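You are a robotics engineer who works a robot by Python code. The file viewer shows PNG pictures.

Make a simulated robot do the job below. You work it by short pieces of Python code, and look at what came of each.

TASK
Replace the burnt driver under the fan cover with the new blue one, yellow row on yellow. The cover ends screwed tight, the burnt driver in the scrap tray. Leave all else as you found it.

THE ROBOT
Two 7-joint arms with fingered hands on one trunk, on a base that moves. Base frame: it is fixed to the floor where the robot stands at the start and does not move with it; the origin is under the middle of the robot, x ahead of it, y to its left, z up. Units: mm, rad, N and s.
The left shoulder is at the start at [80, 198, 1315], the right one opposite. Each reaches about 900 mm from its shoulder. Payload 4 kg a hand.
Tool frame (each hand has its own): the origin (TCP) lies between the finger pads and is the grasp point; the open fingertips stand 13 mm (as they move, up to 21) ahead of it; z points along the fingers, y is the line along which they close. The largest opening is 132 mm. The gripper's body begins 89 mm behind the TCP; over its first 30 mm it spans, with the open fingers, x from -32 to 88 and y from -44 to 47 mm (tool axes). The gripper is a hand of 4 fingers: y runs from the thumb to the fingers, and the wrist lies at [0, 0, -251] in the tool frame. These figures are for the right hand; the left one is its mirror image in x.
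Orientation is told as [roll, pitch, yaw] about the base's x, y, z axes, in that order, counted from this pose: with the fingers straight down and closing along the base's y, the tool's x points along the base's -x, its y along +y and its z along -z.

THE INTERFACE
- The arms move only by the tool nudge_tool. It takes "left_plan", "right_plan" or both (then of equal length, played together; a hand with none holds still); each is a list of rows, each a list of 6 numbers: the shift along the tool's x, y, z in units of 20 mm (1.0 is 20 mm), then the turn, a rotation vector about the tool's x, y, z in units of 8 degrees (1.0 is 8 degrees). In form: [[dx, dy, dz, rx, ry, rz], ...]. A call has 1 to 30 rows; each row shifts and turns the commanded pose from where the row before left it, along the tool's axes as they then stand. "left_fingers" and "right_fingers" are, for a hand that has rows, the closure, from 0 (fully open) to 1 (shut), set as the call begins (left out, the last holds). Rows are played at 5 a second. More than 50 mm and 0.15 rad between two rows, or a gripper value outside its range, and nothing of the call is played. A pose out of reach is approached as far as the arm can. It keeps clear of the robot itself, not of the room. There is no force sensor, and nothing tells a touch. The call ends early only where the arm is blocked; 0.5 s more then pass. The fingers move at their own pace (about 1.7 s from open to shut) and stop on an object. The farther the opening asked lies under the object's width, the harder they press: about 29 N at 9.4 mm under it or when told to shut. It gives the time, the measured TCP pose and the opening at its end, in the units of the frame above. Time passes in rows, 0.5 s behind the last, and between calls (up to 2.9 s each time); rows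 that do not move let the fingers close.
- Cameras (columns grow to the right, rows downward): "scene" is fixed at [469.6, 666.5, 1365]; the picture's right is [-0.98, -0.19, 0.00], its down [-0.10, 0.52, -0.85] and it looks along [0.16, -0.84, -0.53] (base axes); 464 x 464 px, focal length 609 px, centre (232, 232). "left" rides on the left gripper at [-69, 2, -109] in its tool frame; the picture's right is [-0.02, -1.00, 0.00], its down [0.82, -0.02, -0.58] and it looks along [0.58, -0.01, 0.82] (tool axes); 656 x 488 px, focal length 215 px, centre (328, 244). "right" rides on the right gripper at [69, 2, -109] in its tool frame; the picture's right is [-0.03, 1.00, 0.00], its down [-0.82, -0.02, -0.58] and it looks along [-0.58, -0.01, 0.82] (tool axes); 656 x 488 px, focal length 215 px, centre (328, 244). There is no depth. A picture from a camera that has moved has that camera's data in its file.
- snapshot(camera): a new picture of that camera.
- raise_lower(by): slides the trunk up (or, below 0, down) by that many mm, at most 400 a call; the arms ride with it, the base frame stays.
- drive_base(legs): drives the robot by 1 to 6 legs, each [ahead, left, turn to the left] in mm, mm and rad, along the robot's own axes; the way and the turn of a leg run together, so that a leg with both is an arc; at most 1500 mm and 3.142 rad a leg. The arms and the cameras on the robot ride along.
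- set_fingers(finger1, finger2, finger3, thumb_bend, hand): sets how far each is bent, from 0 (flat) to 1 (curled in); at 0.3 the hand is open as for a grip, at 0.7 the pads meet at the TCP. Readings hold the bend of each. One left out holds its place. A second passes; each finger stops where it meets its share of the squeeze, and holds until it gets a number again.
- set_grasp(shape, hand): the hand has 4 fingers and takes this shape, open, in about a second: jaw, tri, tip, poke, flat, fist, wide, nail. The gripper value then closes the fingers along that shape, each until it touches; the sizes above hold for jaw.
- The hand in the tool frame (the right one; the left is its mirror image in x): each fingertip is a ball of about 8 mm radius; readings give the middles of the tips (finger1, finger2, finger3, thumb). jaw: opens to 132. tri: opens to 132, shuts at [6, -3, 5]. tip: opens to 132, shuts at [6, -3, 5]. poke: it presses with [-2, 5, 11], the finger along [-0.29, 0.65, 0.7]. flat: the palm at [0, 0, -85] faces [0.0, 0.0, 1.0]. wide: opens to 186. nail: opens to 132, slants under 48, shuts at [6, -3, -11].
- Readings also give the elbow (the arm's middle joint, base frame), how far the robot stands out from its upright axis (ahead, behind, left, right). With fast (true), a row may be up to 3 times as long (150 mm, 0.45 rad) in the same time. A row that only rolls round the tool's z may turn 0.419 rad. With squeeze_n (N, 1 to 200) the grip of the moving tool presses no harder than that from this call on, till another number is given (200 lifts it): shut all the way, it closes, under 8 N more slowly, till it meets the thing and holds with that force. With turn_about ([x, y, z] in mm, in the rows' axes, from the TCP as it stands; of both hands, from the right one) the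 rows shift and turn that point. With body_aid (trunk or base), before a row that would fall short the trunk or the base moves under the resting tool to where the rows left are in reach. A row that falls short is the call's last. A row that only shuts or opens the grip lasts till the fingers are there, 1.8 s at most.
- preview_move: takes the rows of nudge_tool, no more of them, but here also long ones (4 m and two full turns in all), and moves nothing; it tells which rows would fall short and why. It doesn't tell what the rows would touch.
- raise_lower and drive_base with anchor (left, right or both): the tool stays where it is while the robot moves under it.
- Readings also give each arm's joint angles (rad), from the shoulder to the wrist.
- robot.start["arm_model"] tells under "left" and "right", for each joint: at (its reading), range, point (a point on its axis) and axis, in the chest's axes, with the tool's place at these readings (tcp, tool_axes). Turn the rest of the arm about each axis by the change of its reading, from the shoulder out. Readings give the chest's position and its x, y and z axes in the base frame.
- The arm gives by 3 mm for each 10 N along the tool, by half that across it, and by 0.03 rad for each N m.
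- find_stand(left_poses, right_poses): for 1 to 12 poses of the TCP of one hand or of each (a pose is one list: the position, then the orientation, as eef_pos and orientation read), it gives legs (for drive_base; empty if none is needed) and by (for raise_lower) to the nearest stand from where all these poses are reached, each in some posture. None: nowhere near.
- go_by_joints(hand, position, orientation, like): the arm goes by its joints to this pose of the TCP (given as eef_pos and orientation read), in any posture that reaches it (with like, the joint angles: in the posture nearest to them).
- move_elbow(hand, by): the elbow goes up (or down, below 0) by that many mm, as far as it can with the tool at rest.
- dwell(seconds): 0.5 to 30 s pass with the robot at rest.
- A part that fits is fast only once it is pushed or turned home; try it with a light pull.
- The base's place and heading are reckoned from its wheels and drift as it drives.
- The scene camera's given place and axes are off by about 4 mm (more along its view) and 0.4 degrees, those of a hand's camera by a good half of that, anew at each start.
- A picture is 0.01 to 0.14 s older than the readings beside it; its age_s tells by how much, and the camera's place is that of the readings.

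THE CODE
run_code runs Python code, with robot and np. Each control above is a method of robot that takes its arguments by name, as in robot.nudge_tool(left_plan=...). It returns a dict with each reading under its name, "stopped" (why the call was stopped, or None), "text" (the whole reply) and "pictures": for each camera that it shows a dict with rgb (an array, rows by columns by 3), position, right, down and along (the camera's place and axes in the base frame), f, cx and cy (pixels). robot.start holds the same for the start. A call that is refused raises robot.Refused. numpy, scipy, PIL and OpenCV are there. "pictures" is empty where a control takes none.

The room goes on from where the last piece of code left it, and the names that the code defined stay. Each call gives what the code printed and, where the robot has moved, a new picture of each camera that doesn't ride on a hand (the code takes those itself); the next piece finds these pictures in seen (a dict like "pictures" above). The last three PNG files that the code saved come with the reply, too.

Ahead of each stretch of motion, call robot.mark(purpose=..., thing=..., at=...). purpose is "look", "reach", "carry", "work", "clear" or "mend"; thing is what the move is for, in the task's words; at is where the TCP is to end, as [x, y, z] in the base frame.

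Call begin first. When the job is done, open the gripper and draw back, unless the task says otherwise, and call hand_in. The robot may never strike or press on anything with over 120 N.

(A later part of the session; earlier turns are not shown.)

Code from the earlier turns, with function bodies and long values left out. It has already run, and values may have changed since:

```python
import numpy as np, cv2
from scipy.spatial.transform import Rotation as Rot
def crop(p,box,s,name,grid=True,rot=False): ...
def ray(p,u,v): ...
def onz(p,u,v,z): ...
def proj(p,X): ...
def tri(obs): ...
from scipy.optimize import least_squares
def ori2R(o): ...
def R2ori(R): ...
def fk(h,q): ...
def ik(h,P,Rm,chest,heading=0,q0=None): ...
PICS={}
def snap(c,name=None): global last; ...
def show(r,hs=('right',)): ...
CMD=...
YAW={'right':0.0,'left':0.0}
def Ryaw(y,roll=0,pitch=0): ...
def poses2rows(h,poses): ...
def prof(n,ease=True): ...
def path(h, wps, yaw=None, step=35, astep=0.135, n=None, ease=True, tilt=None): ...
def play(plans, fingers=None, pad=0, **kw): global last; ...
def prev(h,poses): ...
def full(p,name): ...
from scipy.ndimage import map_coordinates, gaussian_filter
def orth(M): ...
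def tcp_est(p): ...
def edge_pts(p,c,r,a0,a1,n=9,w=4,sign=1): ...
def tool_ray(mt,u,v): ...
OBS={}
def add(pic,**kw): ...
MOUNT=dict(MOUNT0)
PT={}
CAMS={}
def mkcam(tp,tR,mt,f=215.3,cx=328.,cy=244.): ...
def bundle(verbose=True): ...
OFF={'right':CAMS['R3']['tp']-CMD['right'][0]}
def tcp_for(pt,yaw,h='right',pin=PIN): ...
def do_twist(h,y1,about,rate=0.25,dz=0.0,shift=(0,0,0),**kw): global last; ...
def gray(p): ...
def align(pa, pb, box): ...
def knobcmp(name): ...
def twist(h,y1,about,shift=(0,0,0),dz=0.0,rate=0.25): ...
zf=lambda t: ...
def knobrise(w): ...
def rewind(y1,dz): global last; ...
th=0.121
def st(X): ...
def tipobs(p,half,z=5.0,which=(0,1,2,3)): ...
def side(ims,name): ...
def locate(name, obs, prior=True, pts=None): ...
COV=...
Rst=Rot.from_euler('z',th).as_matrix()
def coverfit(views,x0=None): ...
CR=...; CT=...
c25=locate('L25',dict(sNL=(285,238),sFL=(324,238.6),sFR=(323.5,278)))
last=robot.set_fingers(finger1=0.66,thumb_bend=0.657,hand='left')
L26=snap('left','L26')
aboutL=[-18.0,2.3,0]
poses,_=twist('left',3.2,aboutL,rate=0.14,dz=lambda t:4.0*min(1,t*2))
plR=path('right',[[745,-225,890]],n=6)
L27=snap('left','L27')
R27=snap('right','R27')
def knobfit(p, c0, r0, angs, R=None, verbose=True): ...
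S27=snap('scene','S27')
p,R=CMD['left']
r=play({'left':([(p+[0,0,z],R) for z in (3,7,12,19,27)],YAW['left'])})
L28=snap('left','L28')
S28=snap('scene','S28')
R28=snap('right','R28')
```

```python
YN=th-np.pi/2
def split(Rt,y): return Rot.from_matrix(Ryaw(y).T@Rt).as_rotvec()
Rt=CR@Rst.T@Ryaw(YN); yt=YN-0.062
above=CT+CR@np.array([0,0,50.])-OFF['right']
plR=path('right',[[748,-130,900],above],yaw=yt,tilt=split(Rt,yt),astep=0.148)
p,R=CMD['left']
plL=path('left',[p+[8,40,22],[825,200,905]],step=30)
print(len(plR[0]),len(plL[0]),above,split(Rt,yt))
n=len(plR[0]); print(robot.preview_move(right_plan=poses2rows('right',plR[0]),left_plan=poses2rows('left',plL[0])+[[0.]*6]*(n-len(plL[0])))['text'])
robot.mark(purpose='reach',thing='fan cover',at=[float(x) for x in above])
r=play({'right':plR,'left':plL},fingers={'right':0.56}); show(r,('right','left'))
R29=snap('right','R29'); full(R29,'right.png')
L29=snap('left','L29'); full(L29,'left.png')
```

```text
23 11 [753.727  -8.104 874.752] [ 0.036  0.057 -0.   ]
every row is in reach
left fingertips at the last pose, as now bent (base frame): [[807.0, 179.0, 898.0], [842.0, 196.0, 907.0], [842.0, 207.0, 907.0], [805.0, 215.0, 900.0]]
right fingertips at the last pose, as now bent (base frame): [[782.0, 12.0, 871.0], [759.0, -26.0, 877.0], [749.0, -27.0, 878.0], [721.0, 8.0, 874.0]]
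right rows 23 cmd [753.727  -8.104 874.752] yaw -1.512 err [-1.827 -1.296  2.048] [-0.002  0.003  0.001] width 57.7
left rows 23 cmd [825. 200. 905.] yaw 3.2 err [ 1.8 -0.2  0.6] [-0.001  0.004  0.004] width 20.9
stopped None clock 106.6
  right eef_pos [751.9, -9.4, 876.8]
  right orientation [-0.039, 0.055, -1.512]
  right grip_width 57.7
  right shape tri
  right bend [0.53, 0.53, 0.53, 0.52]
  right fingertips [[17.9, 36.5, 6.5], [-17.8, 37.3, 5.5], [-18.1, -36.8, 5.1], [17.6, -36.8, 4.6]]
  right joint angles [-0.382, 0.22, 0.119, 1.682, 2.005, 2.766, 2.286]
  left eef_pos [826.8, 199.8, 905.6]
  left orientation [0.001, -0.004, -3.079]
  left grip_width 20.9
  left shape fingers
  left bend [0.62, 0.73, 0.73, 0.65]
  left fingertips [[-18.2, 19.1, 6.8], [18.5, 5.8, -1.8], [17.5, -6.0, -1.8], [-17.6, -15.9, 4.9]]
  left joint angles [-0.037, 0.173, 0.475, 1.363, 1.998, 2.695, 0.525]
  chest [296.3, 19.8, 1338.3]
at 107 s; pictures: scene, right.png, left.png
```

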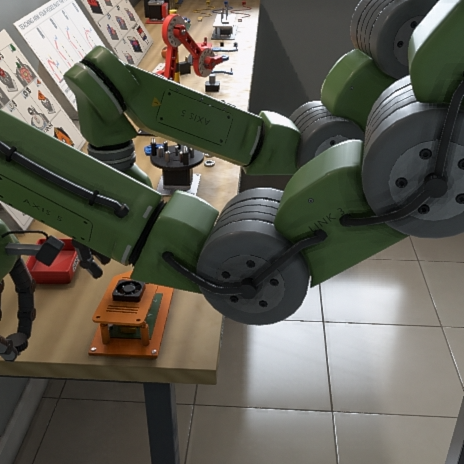

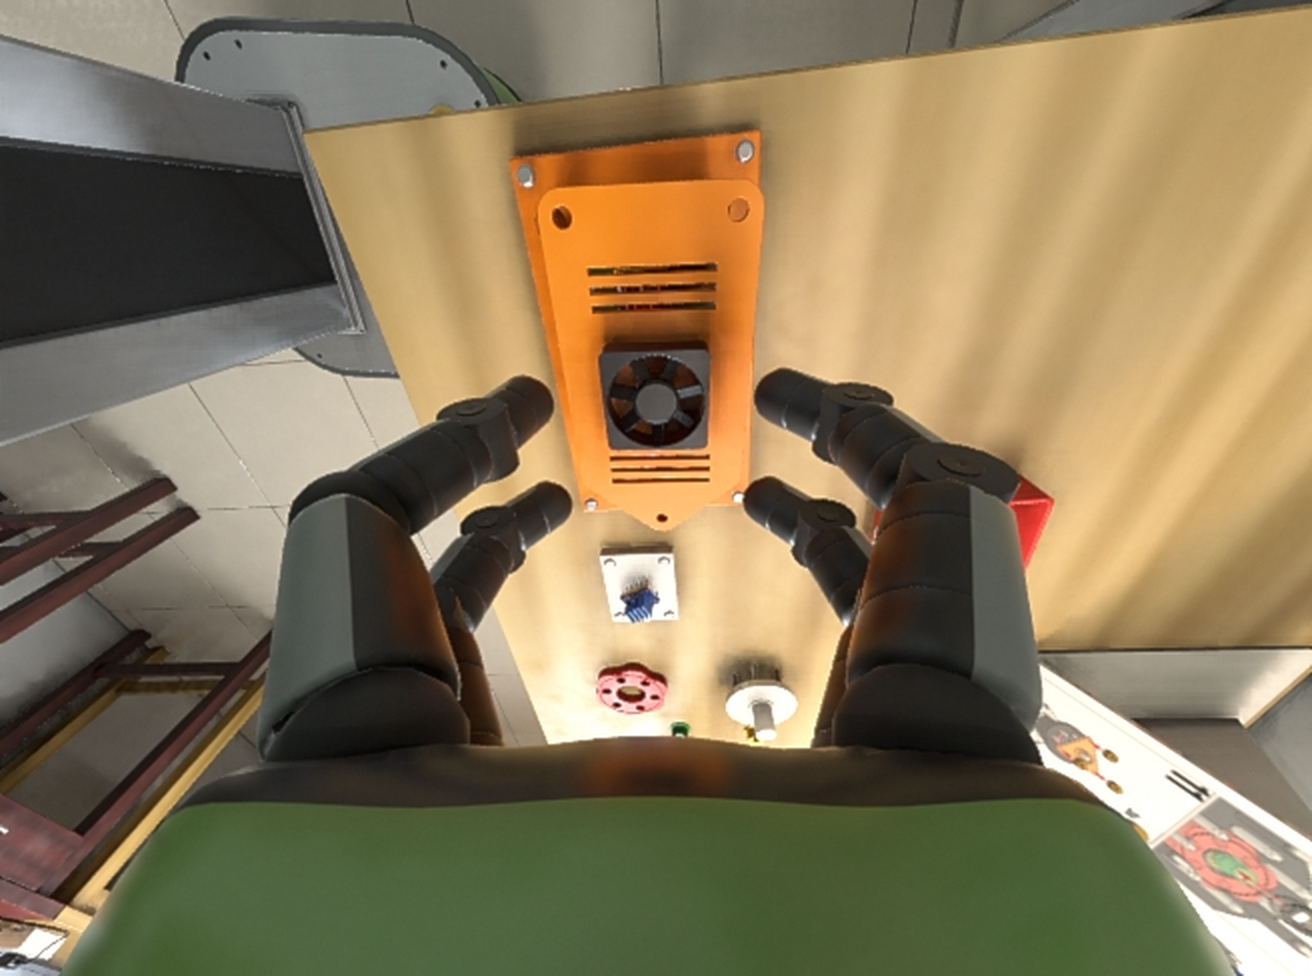

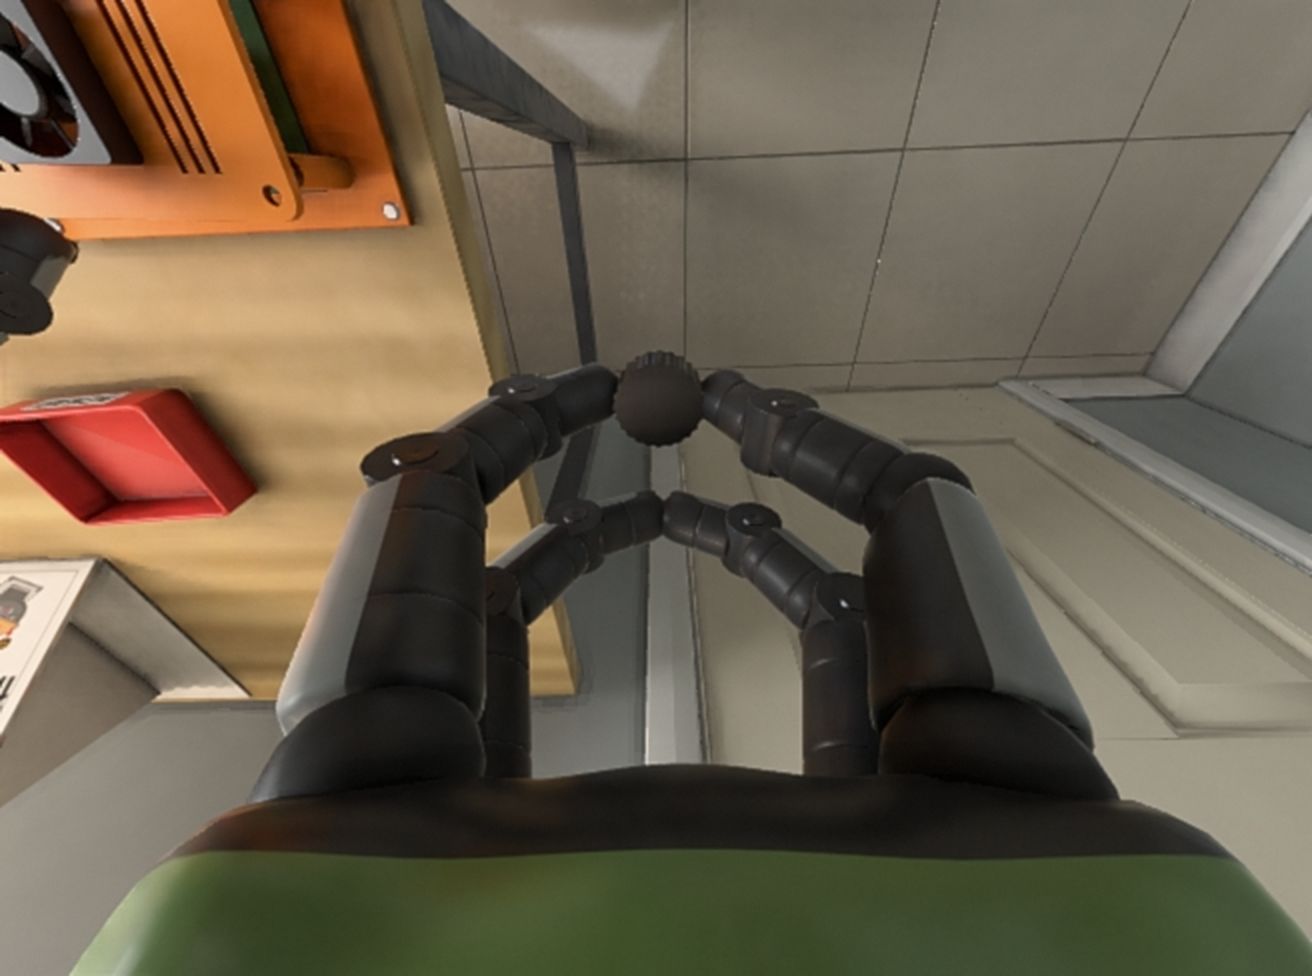

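```python
crop(R29,(250,60,390,170),9,'a.png')
crop(R29,(280,160,385,320),7,'b.png')
crop(L29,(0,0,220,130),6,'c.png')
```

```text
at 107 s; pictures: a.png, b.png, c.png
```

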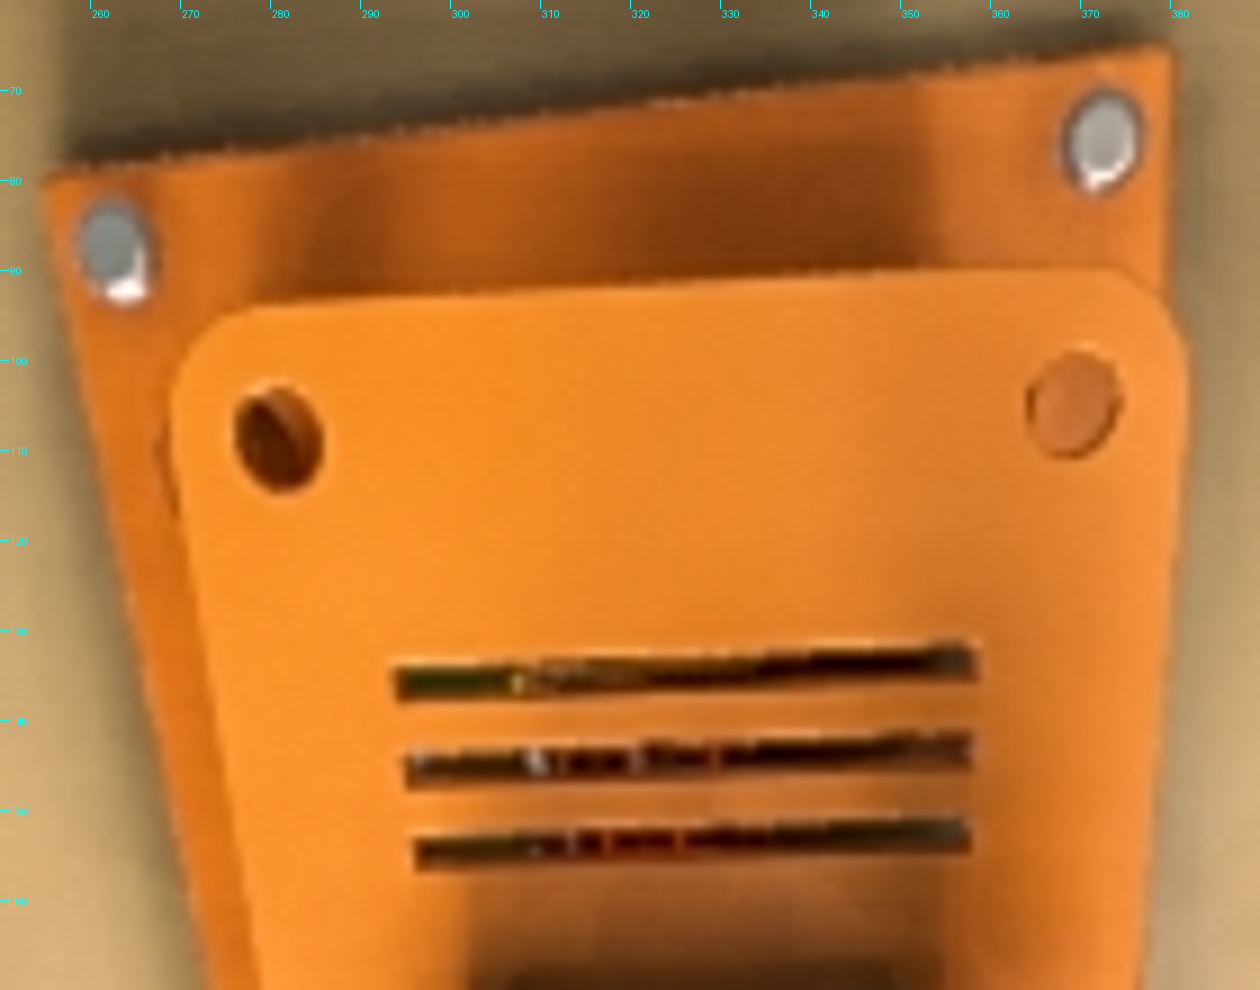

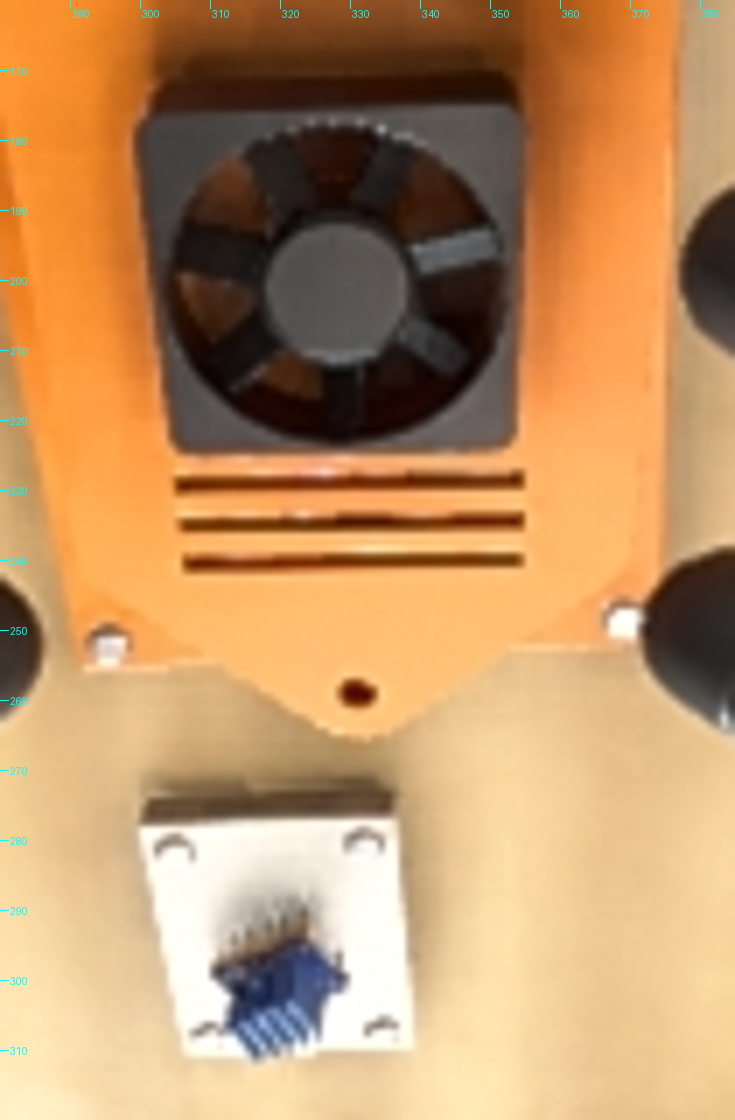

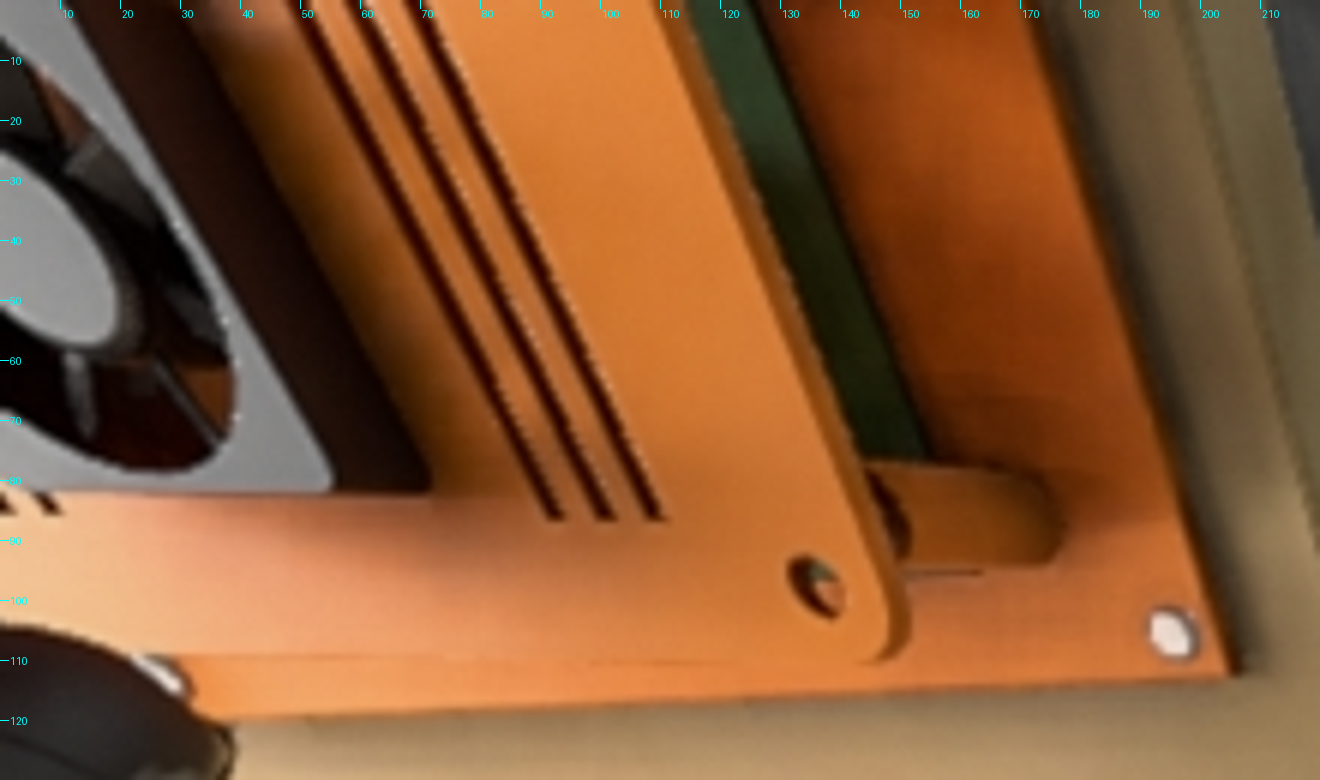

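```python
add('R29',bNL=(262.7,87.8),bFL=(372.3,75.6),bNR=(295.5,252),bFR=(369.3,248.5),sNL=(305,281.6),sFL=(332,280.7),sFR=(334.5,307.5))
add('L29',bFL=(195.3,105.5),bFR=(25,111))
OBS['bFR'].pop('L29')
bundle(False)
c29=CAMS['R29']; cl29=locate('L29',dict(bFL=(195.3,105.5)))
print(c29['tp']-CMD['right'][0],{k:np.round(proj(c29,PT[k])-OBS[k]['R29'],1) for k in OBS if 'R29' in OBS[k]})
zc=np.mean([PT[k][2] for k in ['s1n','s1f','s3n','s3f','t1n','t1f','t3n','t3f']]); HUB=PT['hub'].copy(); C0=np.array([HUB[0],HUB[1],zc]); print(C0,PT['knob'])
COV['hS']=(0,-64.2,0)
o29=dict(hN=(281,108.7),hF=(369.3,104.8),t1n=(293.8,136),t1f=(358.7,133.3),t3n=(296,155),t3f=(357.8,152.8),s3n=(305,229.3),s3f=(354.8,228.4),s1n=(306,240.3),s1f=(354.7,239.8),hub=(328,201.8),hS=(330.9,258.9))
CT,CR=coverfit([(c29,o29),(cl29,dict(hF=(135.7,97.7),t1f=(109.3,86.5),t3f=(92.8,86.5))),(CAMS['S0'],dict(hN=(138.3,320),hF=(98.2,317),hS=(140,270.8)))])
print('in tool',c29['tR'].T@(CT-c29['tp']),Rot.from_matrix(c29['tR'].T@CR@Rst.T@Ryaw(YN)).as_rotvec())
coverfit([(c29,o29)])
for uv in [(299.5,176.5),(355,174.5),(304.3,224.8),(353.8,224.3)]:
    o,d=ray(c29,*uv); n=CR[:,2]; t=((CT+10*n-o)@n)/(d@n); print(CR.T@(o+t*d-CT))
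print('table',st(onz(c29,153,65,775)),st(onz(c29,640,5,775)), 'base plate z',PT['bFL'][2])
```

```text
L29 tp [826.042 200.016 905.368] ori [ 0.001 -0.004 -3.079] d [ 0.065 -0.365  0.193 -0.27   0.005  0.1  ] res [-0.  0.]
[-1.111 -1.426  1.929] {'bNR': array([ 0. , -0.1]), 'bFR': array([-0.2, -0.1]), 'bNL': array([-0.1,  0.1]), 'bFL': array([0.1, 0. ]), 'sNL': array([-0.,  0.]), 'sFR': array([ 0.2, -0.2]), 'sFL': array([-0., -0.])}
[746.848  -5.782 821.59 ] [754.72  -69.551 836.006]
cover [ 4.15  -0.132  3.657  0.053  0.01  -0.048] res [ 0.1  0.2  0.4  0.1  0.3  0.1 -0.2  0.2  0.2 -0.4  0.  -0.4 -0.1 -0.1
  0.1 -0.3  0.3  0.1 -0.2 -0.3  0.2 -0.2  0.1  0.1  0.3  0.  -0.3 -0.2
 -0.4 -0.4  0.1 -0.1  0.1  0.3  0.3 -0.2]
in tool [ 1.301  0.556 51.604] [-0.025 -0.004 -0.013]
cover [ 4.083 -0.096  4.028  0.056  0.001 -0.048] res [-0.2  0.1  0.3  0.   0.   0.1 -0.2  0.3  0.  -0.3 -0.  -0.2 -0.1 -0.1
  0.1 -0.1  0.2  0.1 -0.2 -0.1 -0.  -0.   0.1  0.2]
[-19.669  19.551  10.   ]
[19.551 19.736 10.   ]
[-20.282 -19.862  10.   ]
[ 19.909 -20.397  10.   ]
table [-129.547  100.149  775.   ] [220.827  99.794 775.   ] base plate z 786.3149222357652
at 107 s; pictures: none, as the robot has not moved
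```

```python
print('table corner',tri([(c29,152.3,65.3),(CAMS['L21'],142.7,22.3),(CAMS['L1'],379.3,192),(CAMS['R1'],503.5,110.5),(CAMS['S0'],216.3,371)]))
OFF['right']=c29['tp']-CMD['right'][0]
Rt=CR@Rst.T@Ryaw(YN); yt=YN-0.048
tgt=CT+CR@np.array([0,0,13.3])-OFF['right']
robot.mark(purpose='reach',thing='fan cover',at=[float(x) for x in tgt])
pl=path('right',[tgt],yaw=yt,tilt=split(Rt,yt),step=12); prev('right',pl[0])
r=play({'right':pl}); show(r)
R30=snap('right','R30'); crop(R30,(240,130,420,290),7,'a.png')
L30=snap('left','L30'); crop(L30,(0,0,220,160),6,'c.png')
```

```text
table corner (array([606.124,  77.516, 776.862]), [array([-0.8,  0.1]), array([-0.7,  0.2]), array([-0.1,  0.2]), array([-0.6,  0.6]), array([-0.5,  0.5])])
every row is in reach
right fingertips at the last pose, as now bent (base frame): [[787.0, 16.0, 833.0], [789.0, -20.0, 832.0], [716.0, -25.0, 833.0], [713.0, 11.0, 835.0]]
right rows 5 cmd [752.299  -4.672 836.599] yaw -1.498 err [ 0.201 -0.228  1.701] [ 0.002 -0.001 -0.001] width 57.8
stopped None clock 107.9
  right eef_pos [752.5, -4.9, 838.3]
  right orientation [-0.01, 0.054, -1.499]
  right grip_width 57.8
  right shape tri
  right bend [0.53, 0.53, 0.52, 0.52]
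  right fingertips [[17.8, 36.9, 4.7], [-17.8, 37.3, 5.5], [-18.1, -36.8, 5.1], [17.6, -36.8, 4.6]]
  right joint angles [-0.398, 0.251, -0.021, 1.714, 2.213, 2.506, 2.499]
  chest [296.7, 17.6, 1330.9]
at 108 s; pictures: scene, a.png, c.png
```

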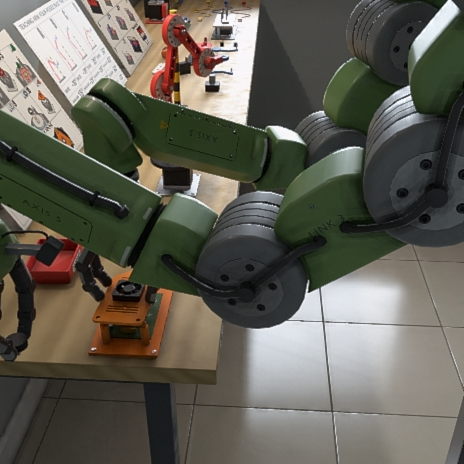

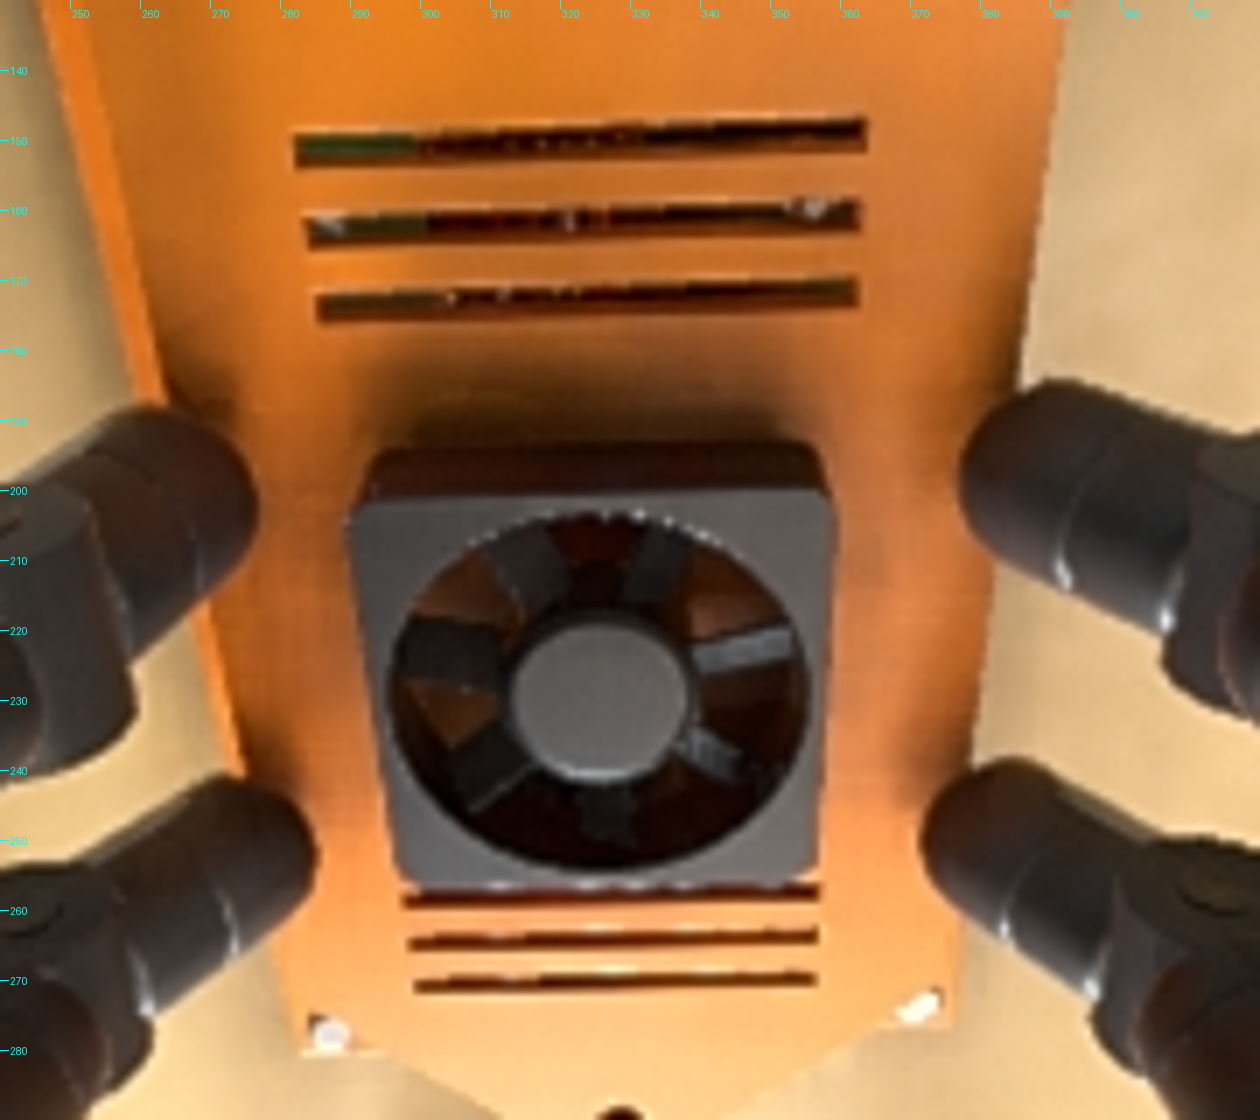

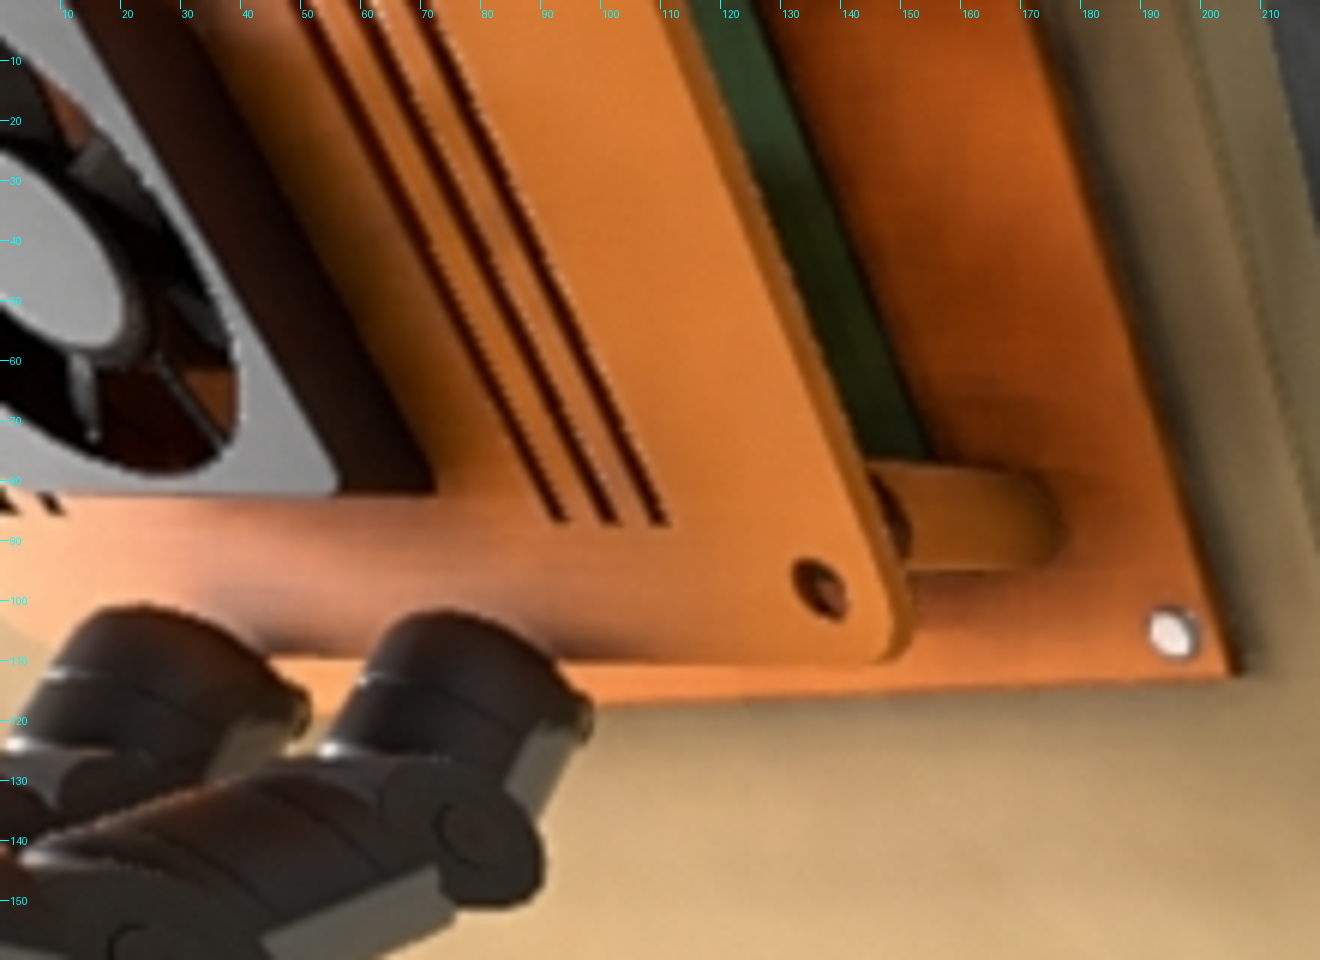

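```python
def cov_in_tool(p,o,verbose=True):
    cam=mkcam(np.zeros(3),np.eye(3),MOUNT[p['cam']]); B=Ryaw(YN).T@Rst
    def pose(x): return x[:3],Rot.from_rotvec(x[3:]).as_matrix()@B
    def f(x):
        t,R=pose(x); return np.concatenate([proj(cam,t+R@np.array(COV[k]))-uv for k,uv in o.items()])
    s=least_squares(f,[0,0,13,0,0,0]); 
    if verbose: print('cover in tool',s.x,'res',np.round(s.fun,1))
    return pose(s.x)
cov_in_tool(R30,dict(t1n=(282,151.5),t1f=(363.7,149),t3n=(285.2,174.2),t3f=(362.6,171.5),s1n=(299.3,270.8),s1f=(356.6,269.6),hub=(325.7,230.2),hS=(328.5,290.3)))
robot.mark(purpose='carry',thing='fan cover',at=[850,18,793])
r=play({'right':([tuple(CMD['right'])]*1,YAW['right'])},fingers={'right':0.765},squeeze_n=20); show(r)
R31=snap('right','R31'); crop(R31,(240,130,420,300),7,'a.png')
```

```text
cover in tool [-0.379 -1.395 12.868 -0.001 -0.001 -0.005] res [ 0.1  0.1  0.1 -0.1  0.1 -0.2 -0.2  0.1  0.   0.1 -0.1 -0.1 -0.   0.3
  0.2 -0. ]
right rows 1 cmd [752.299  -4.672 836.599] yaw -1.498 err [ 0.501 -1.428  4.201] [ 0.009 -0.002 -0.004] width 51.5
stopped None clock 108.6
  right eef_pos [752.8, -6.1, 840.8]
  right orientation [-0.009, 0.061, -1.502]
  right grip_width 51.5
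  right shape tri
  right bend [0.54, 0.54, 0.53, 0.55]
  right fingertips [[17.7, 35.4, 5.6], [-17.8, 35.4, 5.9], [-19.0, -37.6, 6.4], [18.7, -34.0, 6.5]]
  right joint angles [-0.396, 0.248, -0.019, 1.719, 2.215, 2.506, 2.499]
  chest [296.3, 17.7, 1330.8]
at 109 s; pictures: scene, a.png
```

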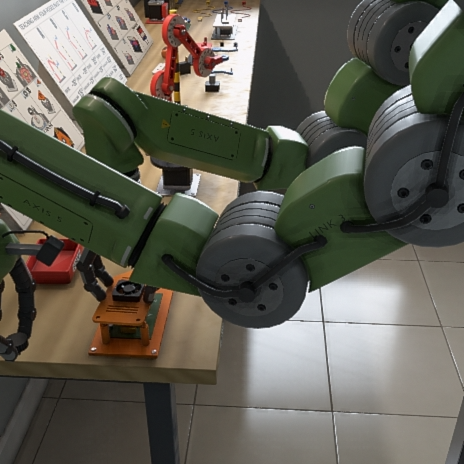

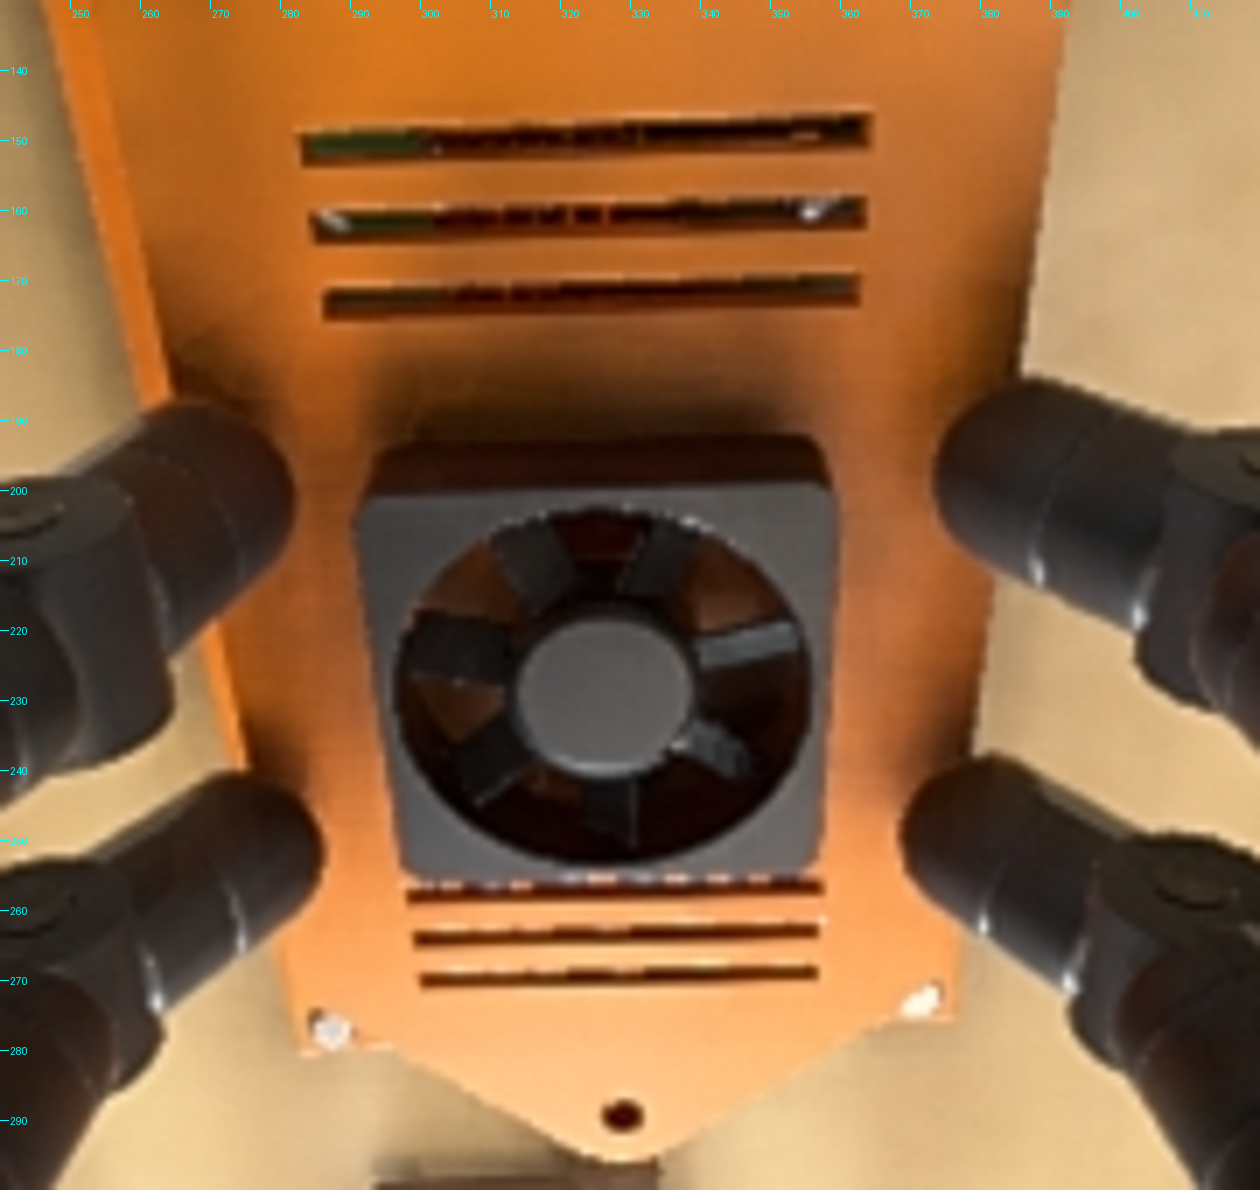

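```python
p,R=CMD['right']
robot.mark(purpose='mend',thing='fan cover',at=[float(x) for x in p+R@np.array([0,-0.8,-2.0])])
q=p+R@np.array([-0.2,-0.8,-2.0])
r=play({'right':([(q,R)]*3,YAW['right'])},fingers={'right':0.765},squeeze_n=22); show(r)
R32=snap('right','R32'); crop(R32,(240,130,420,300),7,'a.png')
L32=snap('left','L32'); crop(L32,(0,0,220,160),6,'c.png')
```

```text
right rows 3 cmd [751.546  -5.033 838.595] yaw -1.498 err [ 1.054 -1.367 -0.095] [ 0.004  0.001 -0.007] width 51.6
stopped None clock 109.4
  right eef_pos [752.6, -6.4, 838.5]
  right orientation [-0.012, 0.057, -1.505]
  right grip_width 51.6
  right shape tri
  right bend [0.54, 0.54, 0.53, 0.55]
  right fingertips [[17.7, 35.4, 5.6], [-17.8, 35.4, 5.9], [-18.0, -36.5, 5.4], [18.7, -34.0, 6.5]]
  right joint angles [-0.398, 0.244, -0.017, 1.721, 2.204, 2.519, 2.492]
  chest [297.1, 17.7, 1330.7]
at 109 s; pictures: scene, a.png, c.png
```

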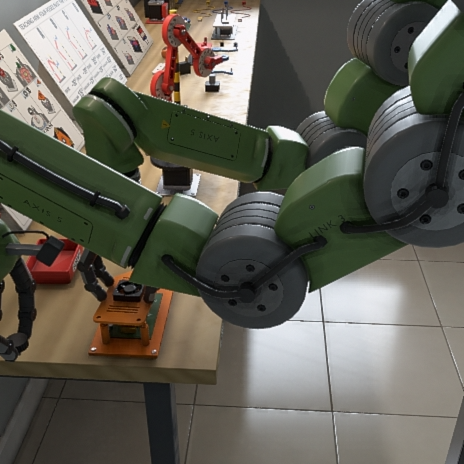

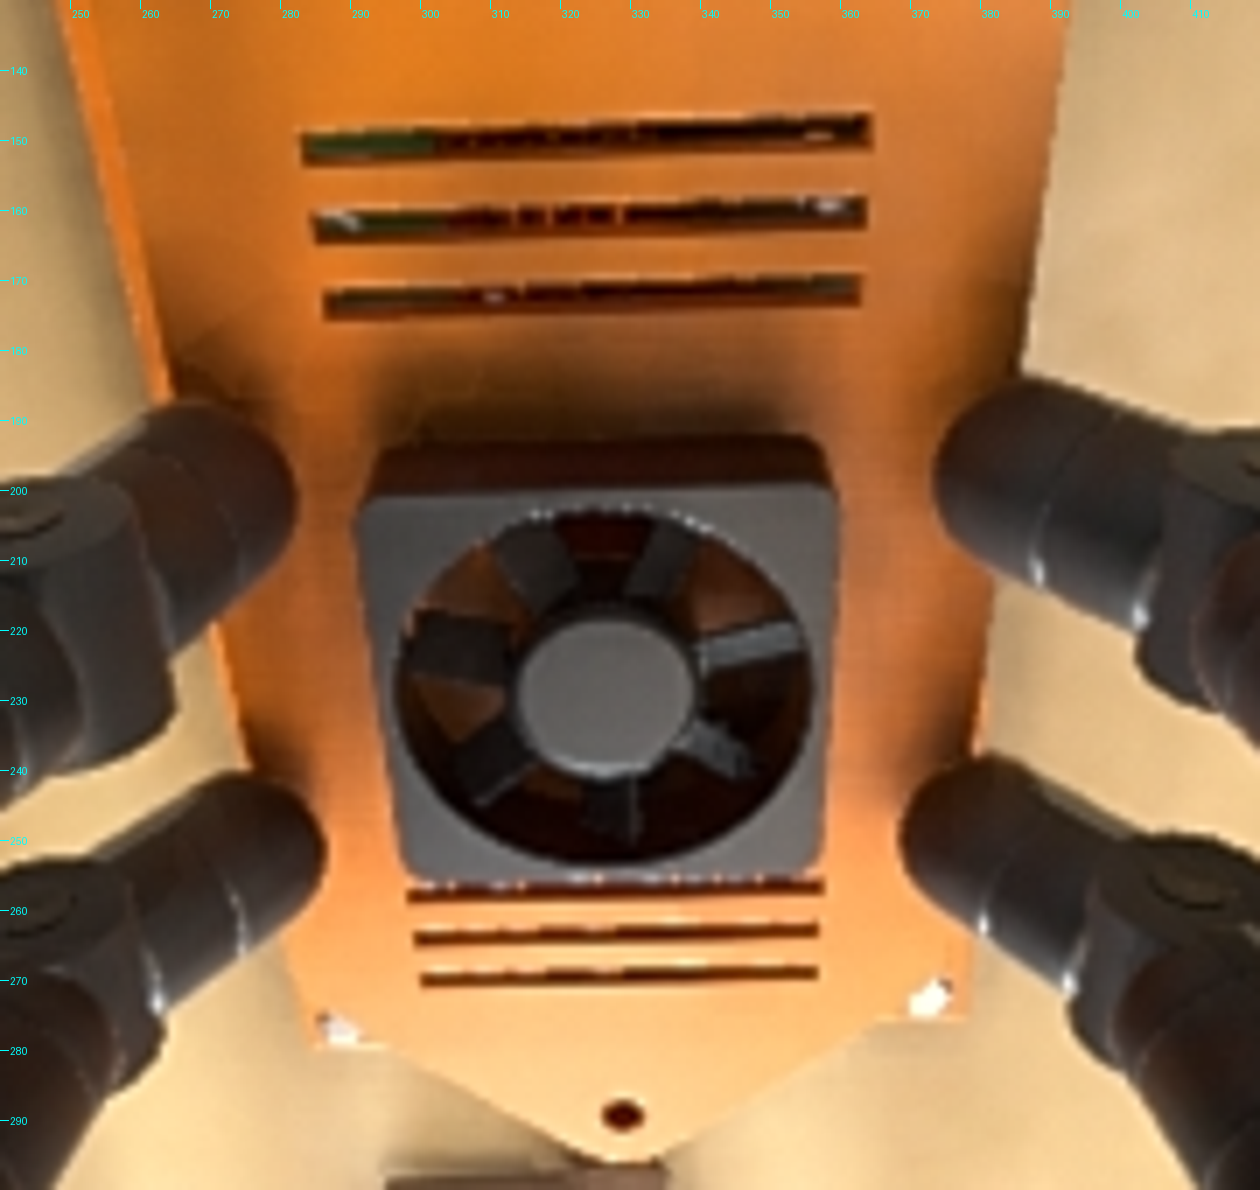

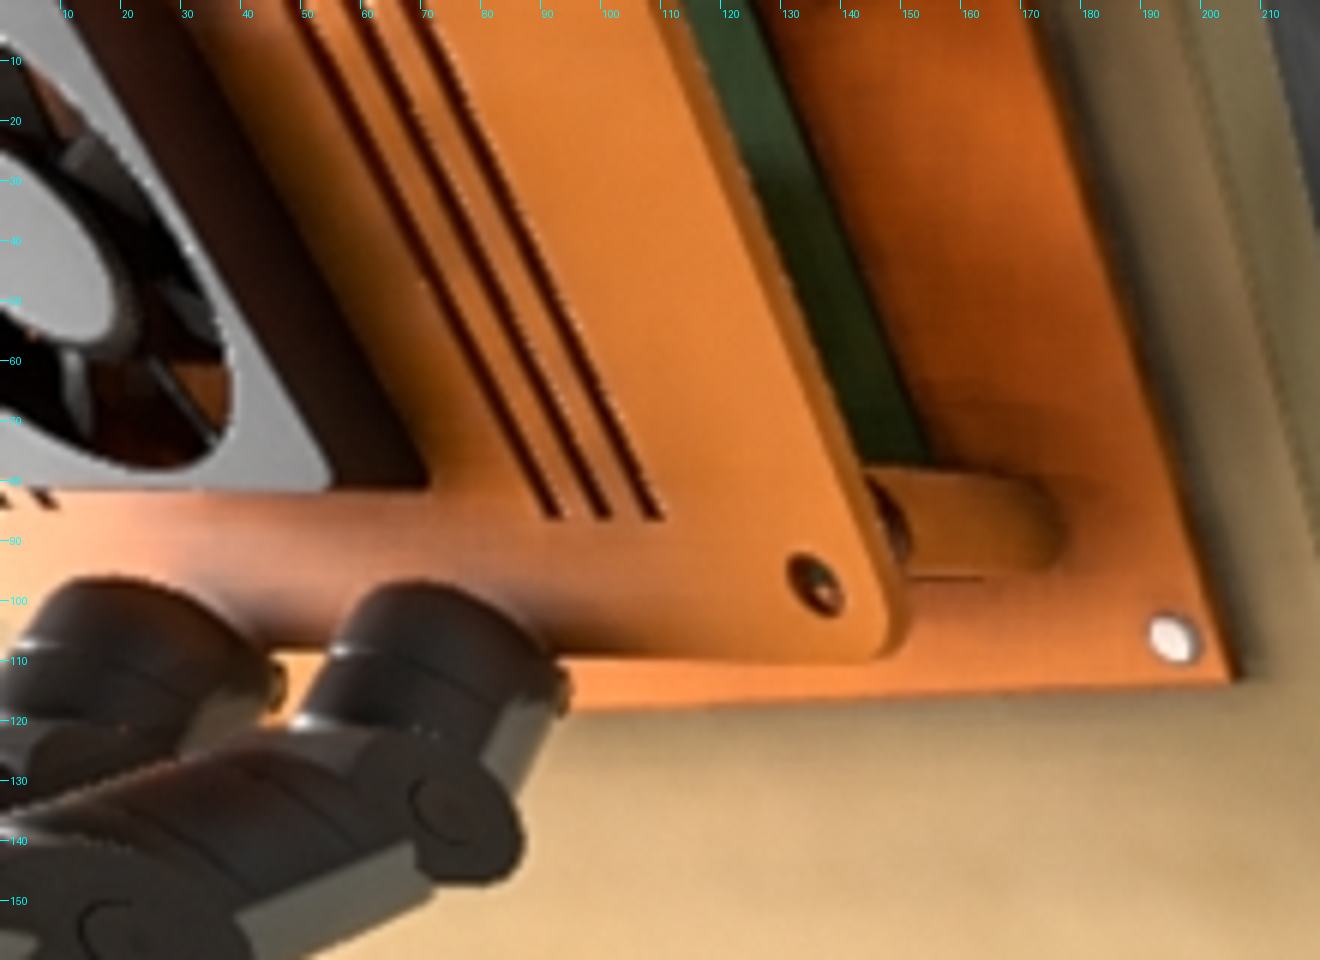

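```python
p,R=CMD['right']
robot.mark(purpose='carry',thing='fan cover',at=[850,18,793])
pl=path('right',[p+[0,0,8]],n=4)
r=play({'right':pl}); show(r)
R33=snap('right','R33'); crop(R33,(240,130,420,300),7,'a.png')
L33=snap('left','L33'); crop(L33,(0,0,220,160),6,'c.png')
def shift(pa,pb,box):
    W=align(pa,pb,box); pts=np.array([[box[0],box[1]],[box[2],box[1]],[box[0],box[3]],[box[2],box[3]]],float)
    return (cv2.perspectiveTransform(pts[None],W)[0]-pts).round(2).tolist()
print(shift(R32,R33,(290,185,362,275)))
```

```text
right rows 4 cmd [751.546  -5.033 846.595] yaw -1.498 err [-2.046  0.033  1.505] [ 0.    -0.002 -0.005] width 51.6
stopped None clock 110.6
  right eef_pos [749.5, -5.0, 848.1]
  right orientation [0.002, 0.0, -1.503]
  right grip_width 51.6
  right shape tri
  right bend [0.54, 0.54, 0.53, 0.55]
  right fingertips [[17.7, 35.4, 5.6], [-17.8, 35.4, 5.9], [-18.0, -36.5, 5.4], [18.7, -34.0, 6.5]]
  right joint angles [-0.435, 0.243, 0.01, 1.721, 2.084, 2.59, 2.449]
  chest [297.0, 17.7, 1330.8]
[[-0.01, 0.03], [-0.06, 0.02], [0.06, -0.01], [0.0, 0.03]]
at 111 s; pictures: scene, a.png, c.png
```

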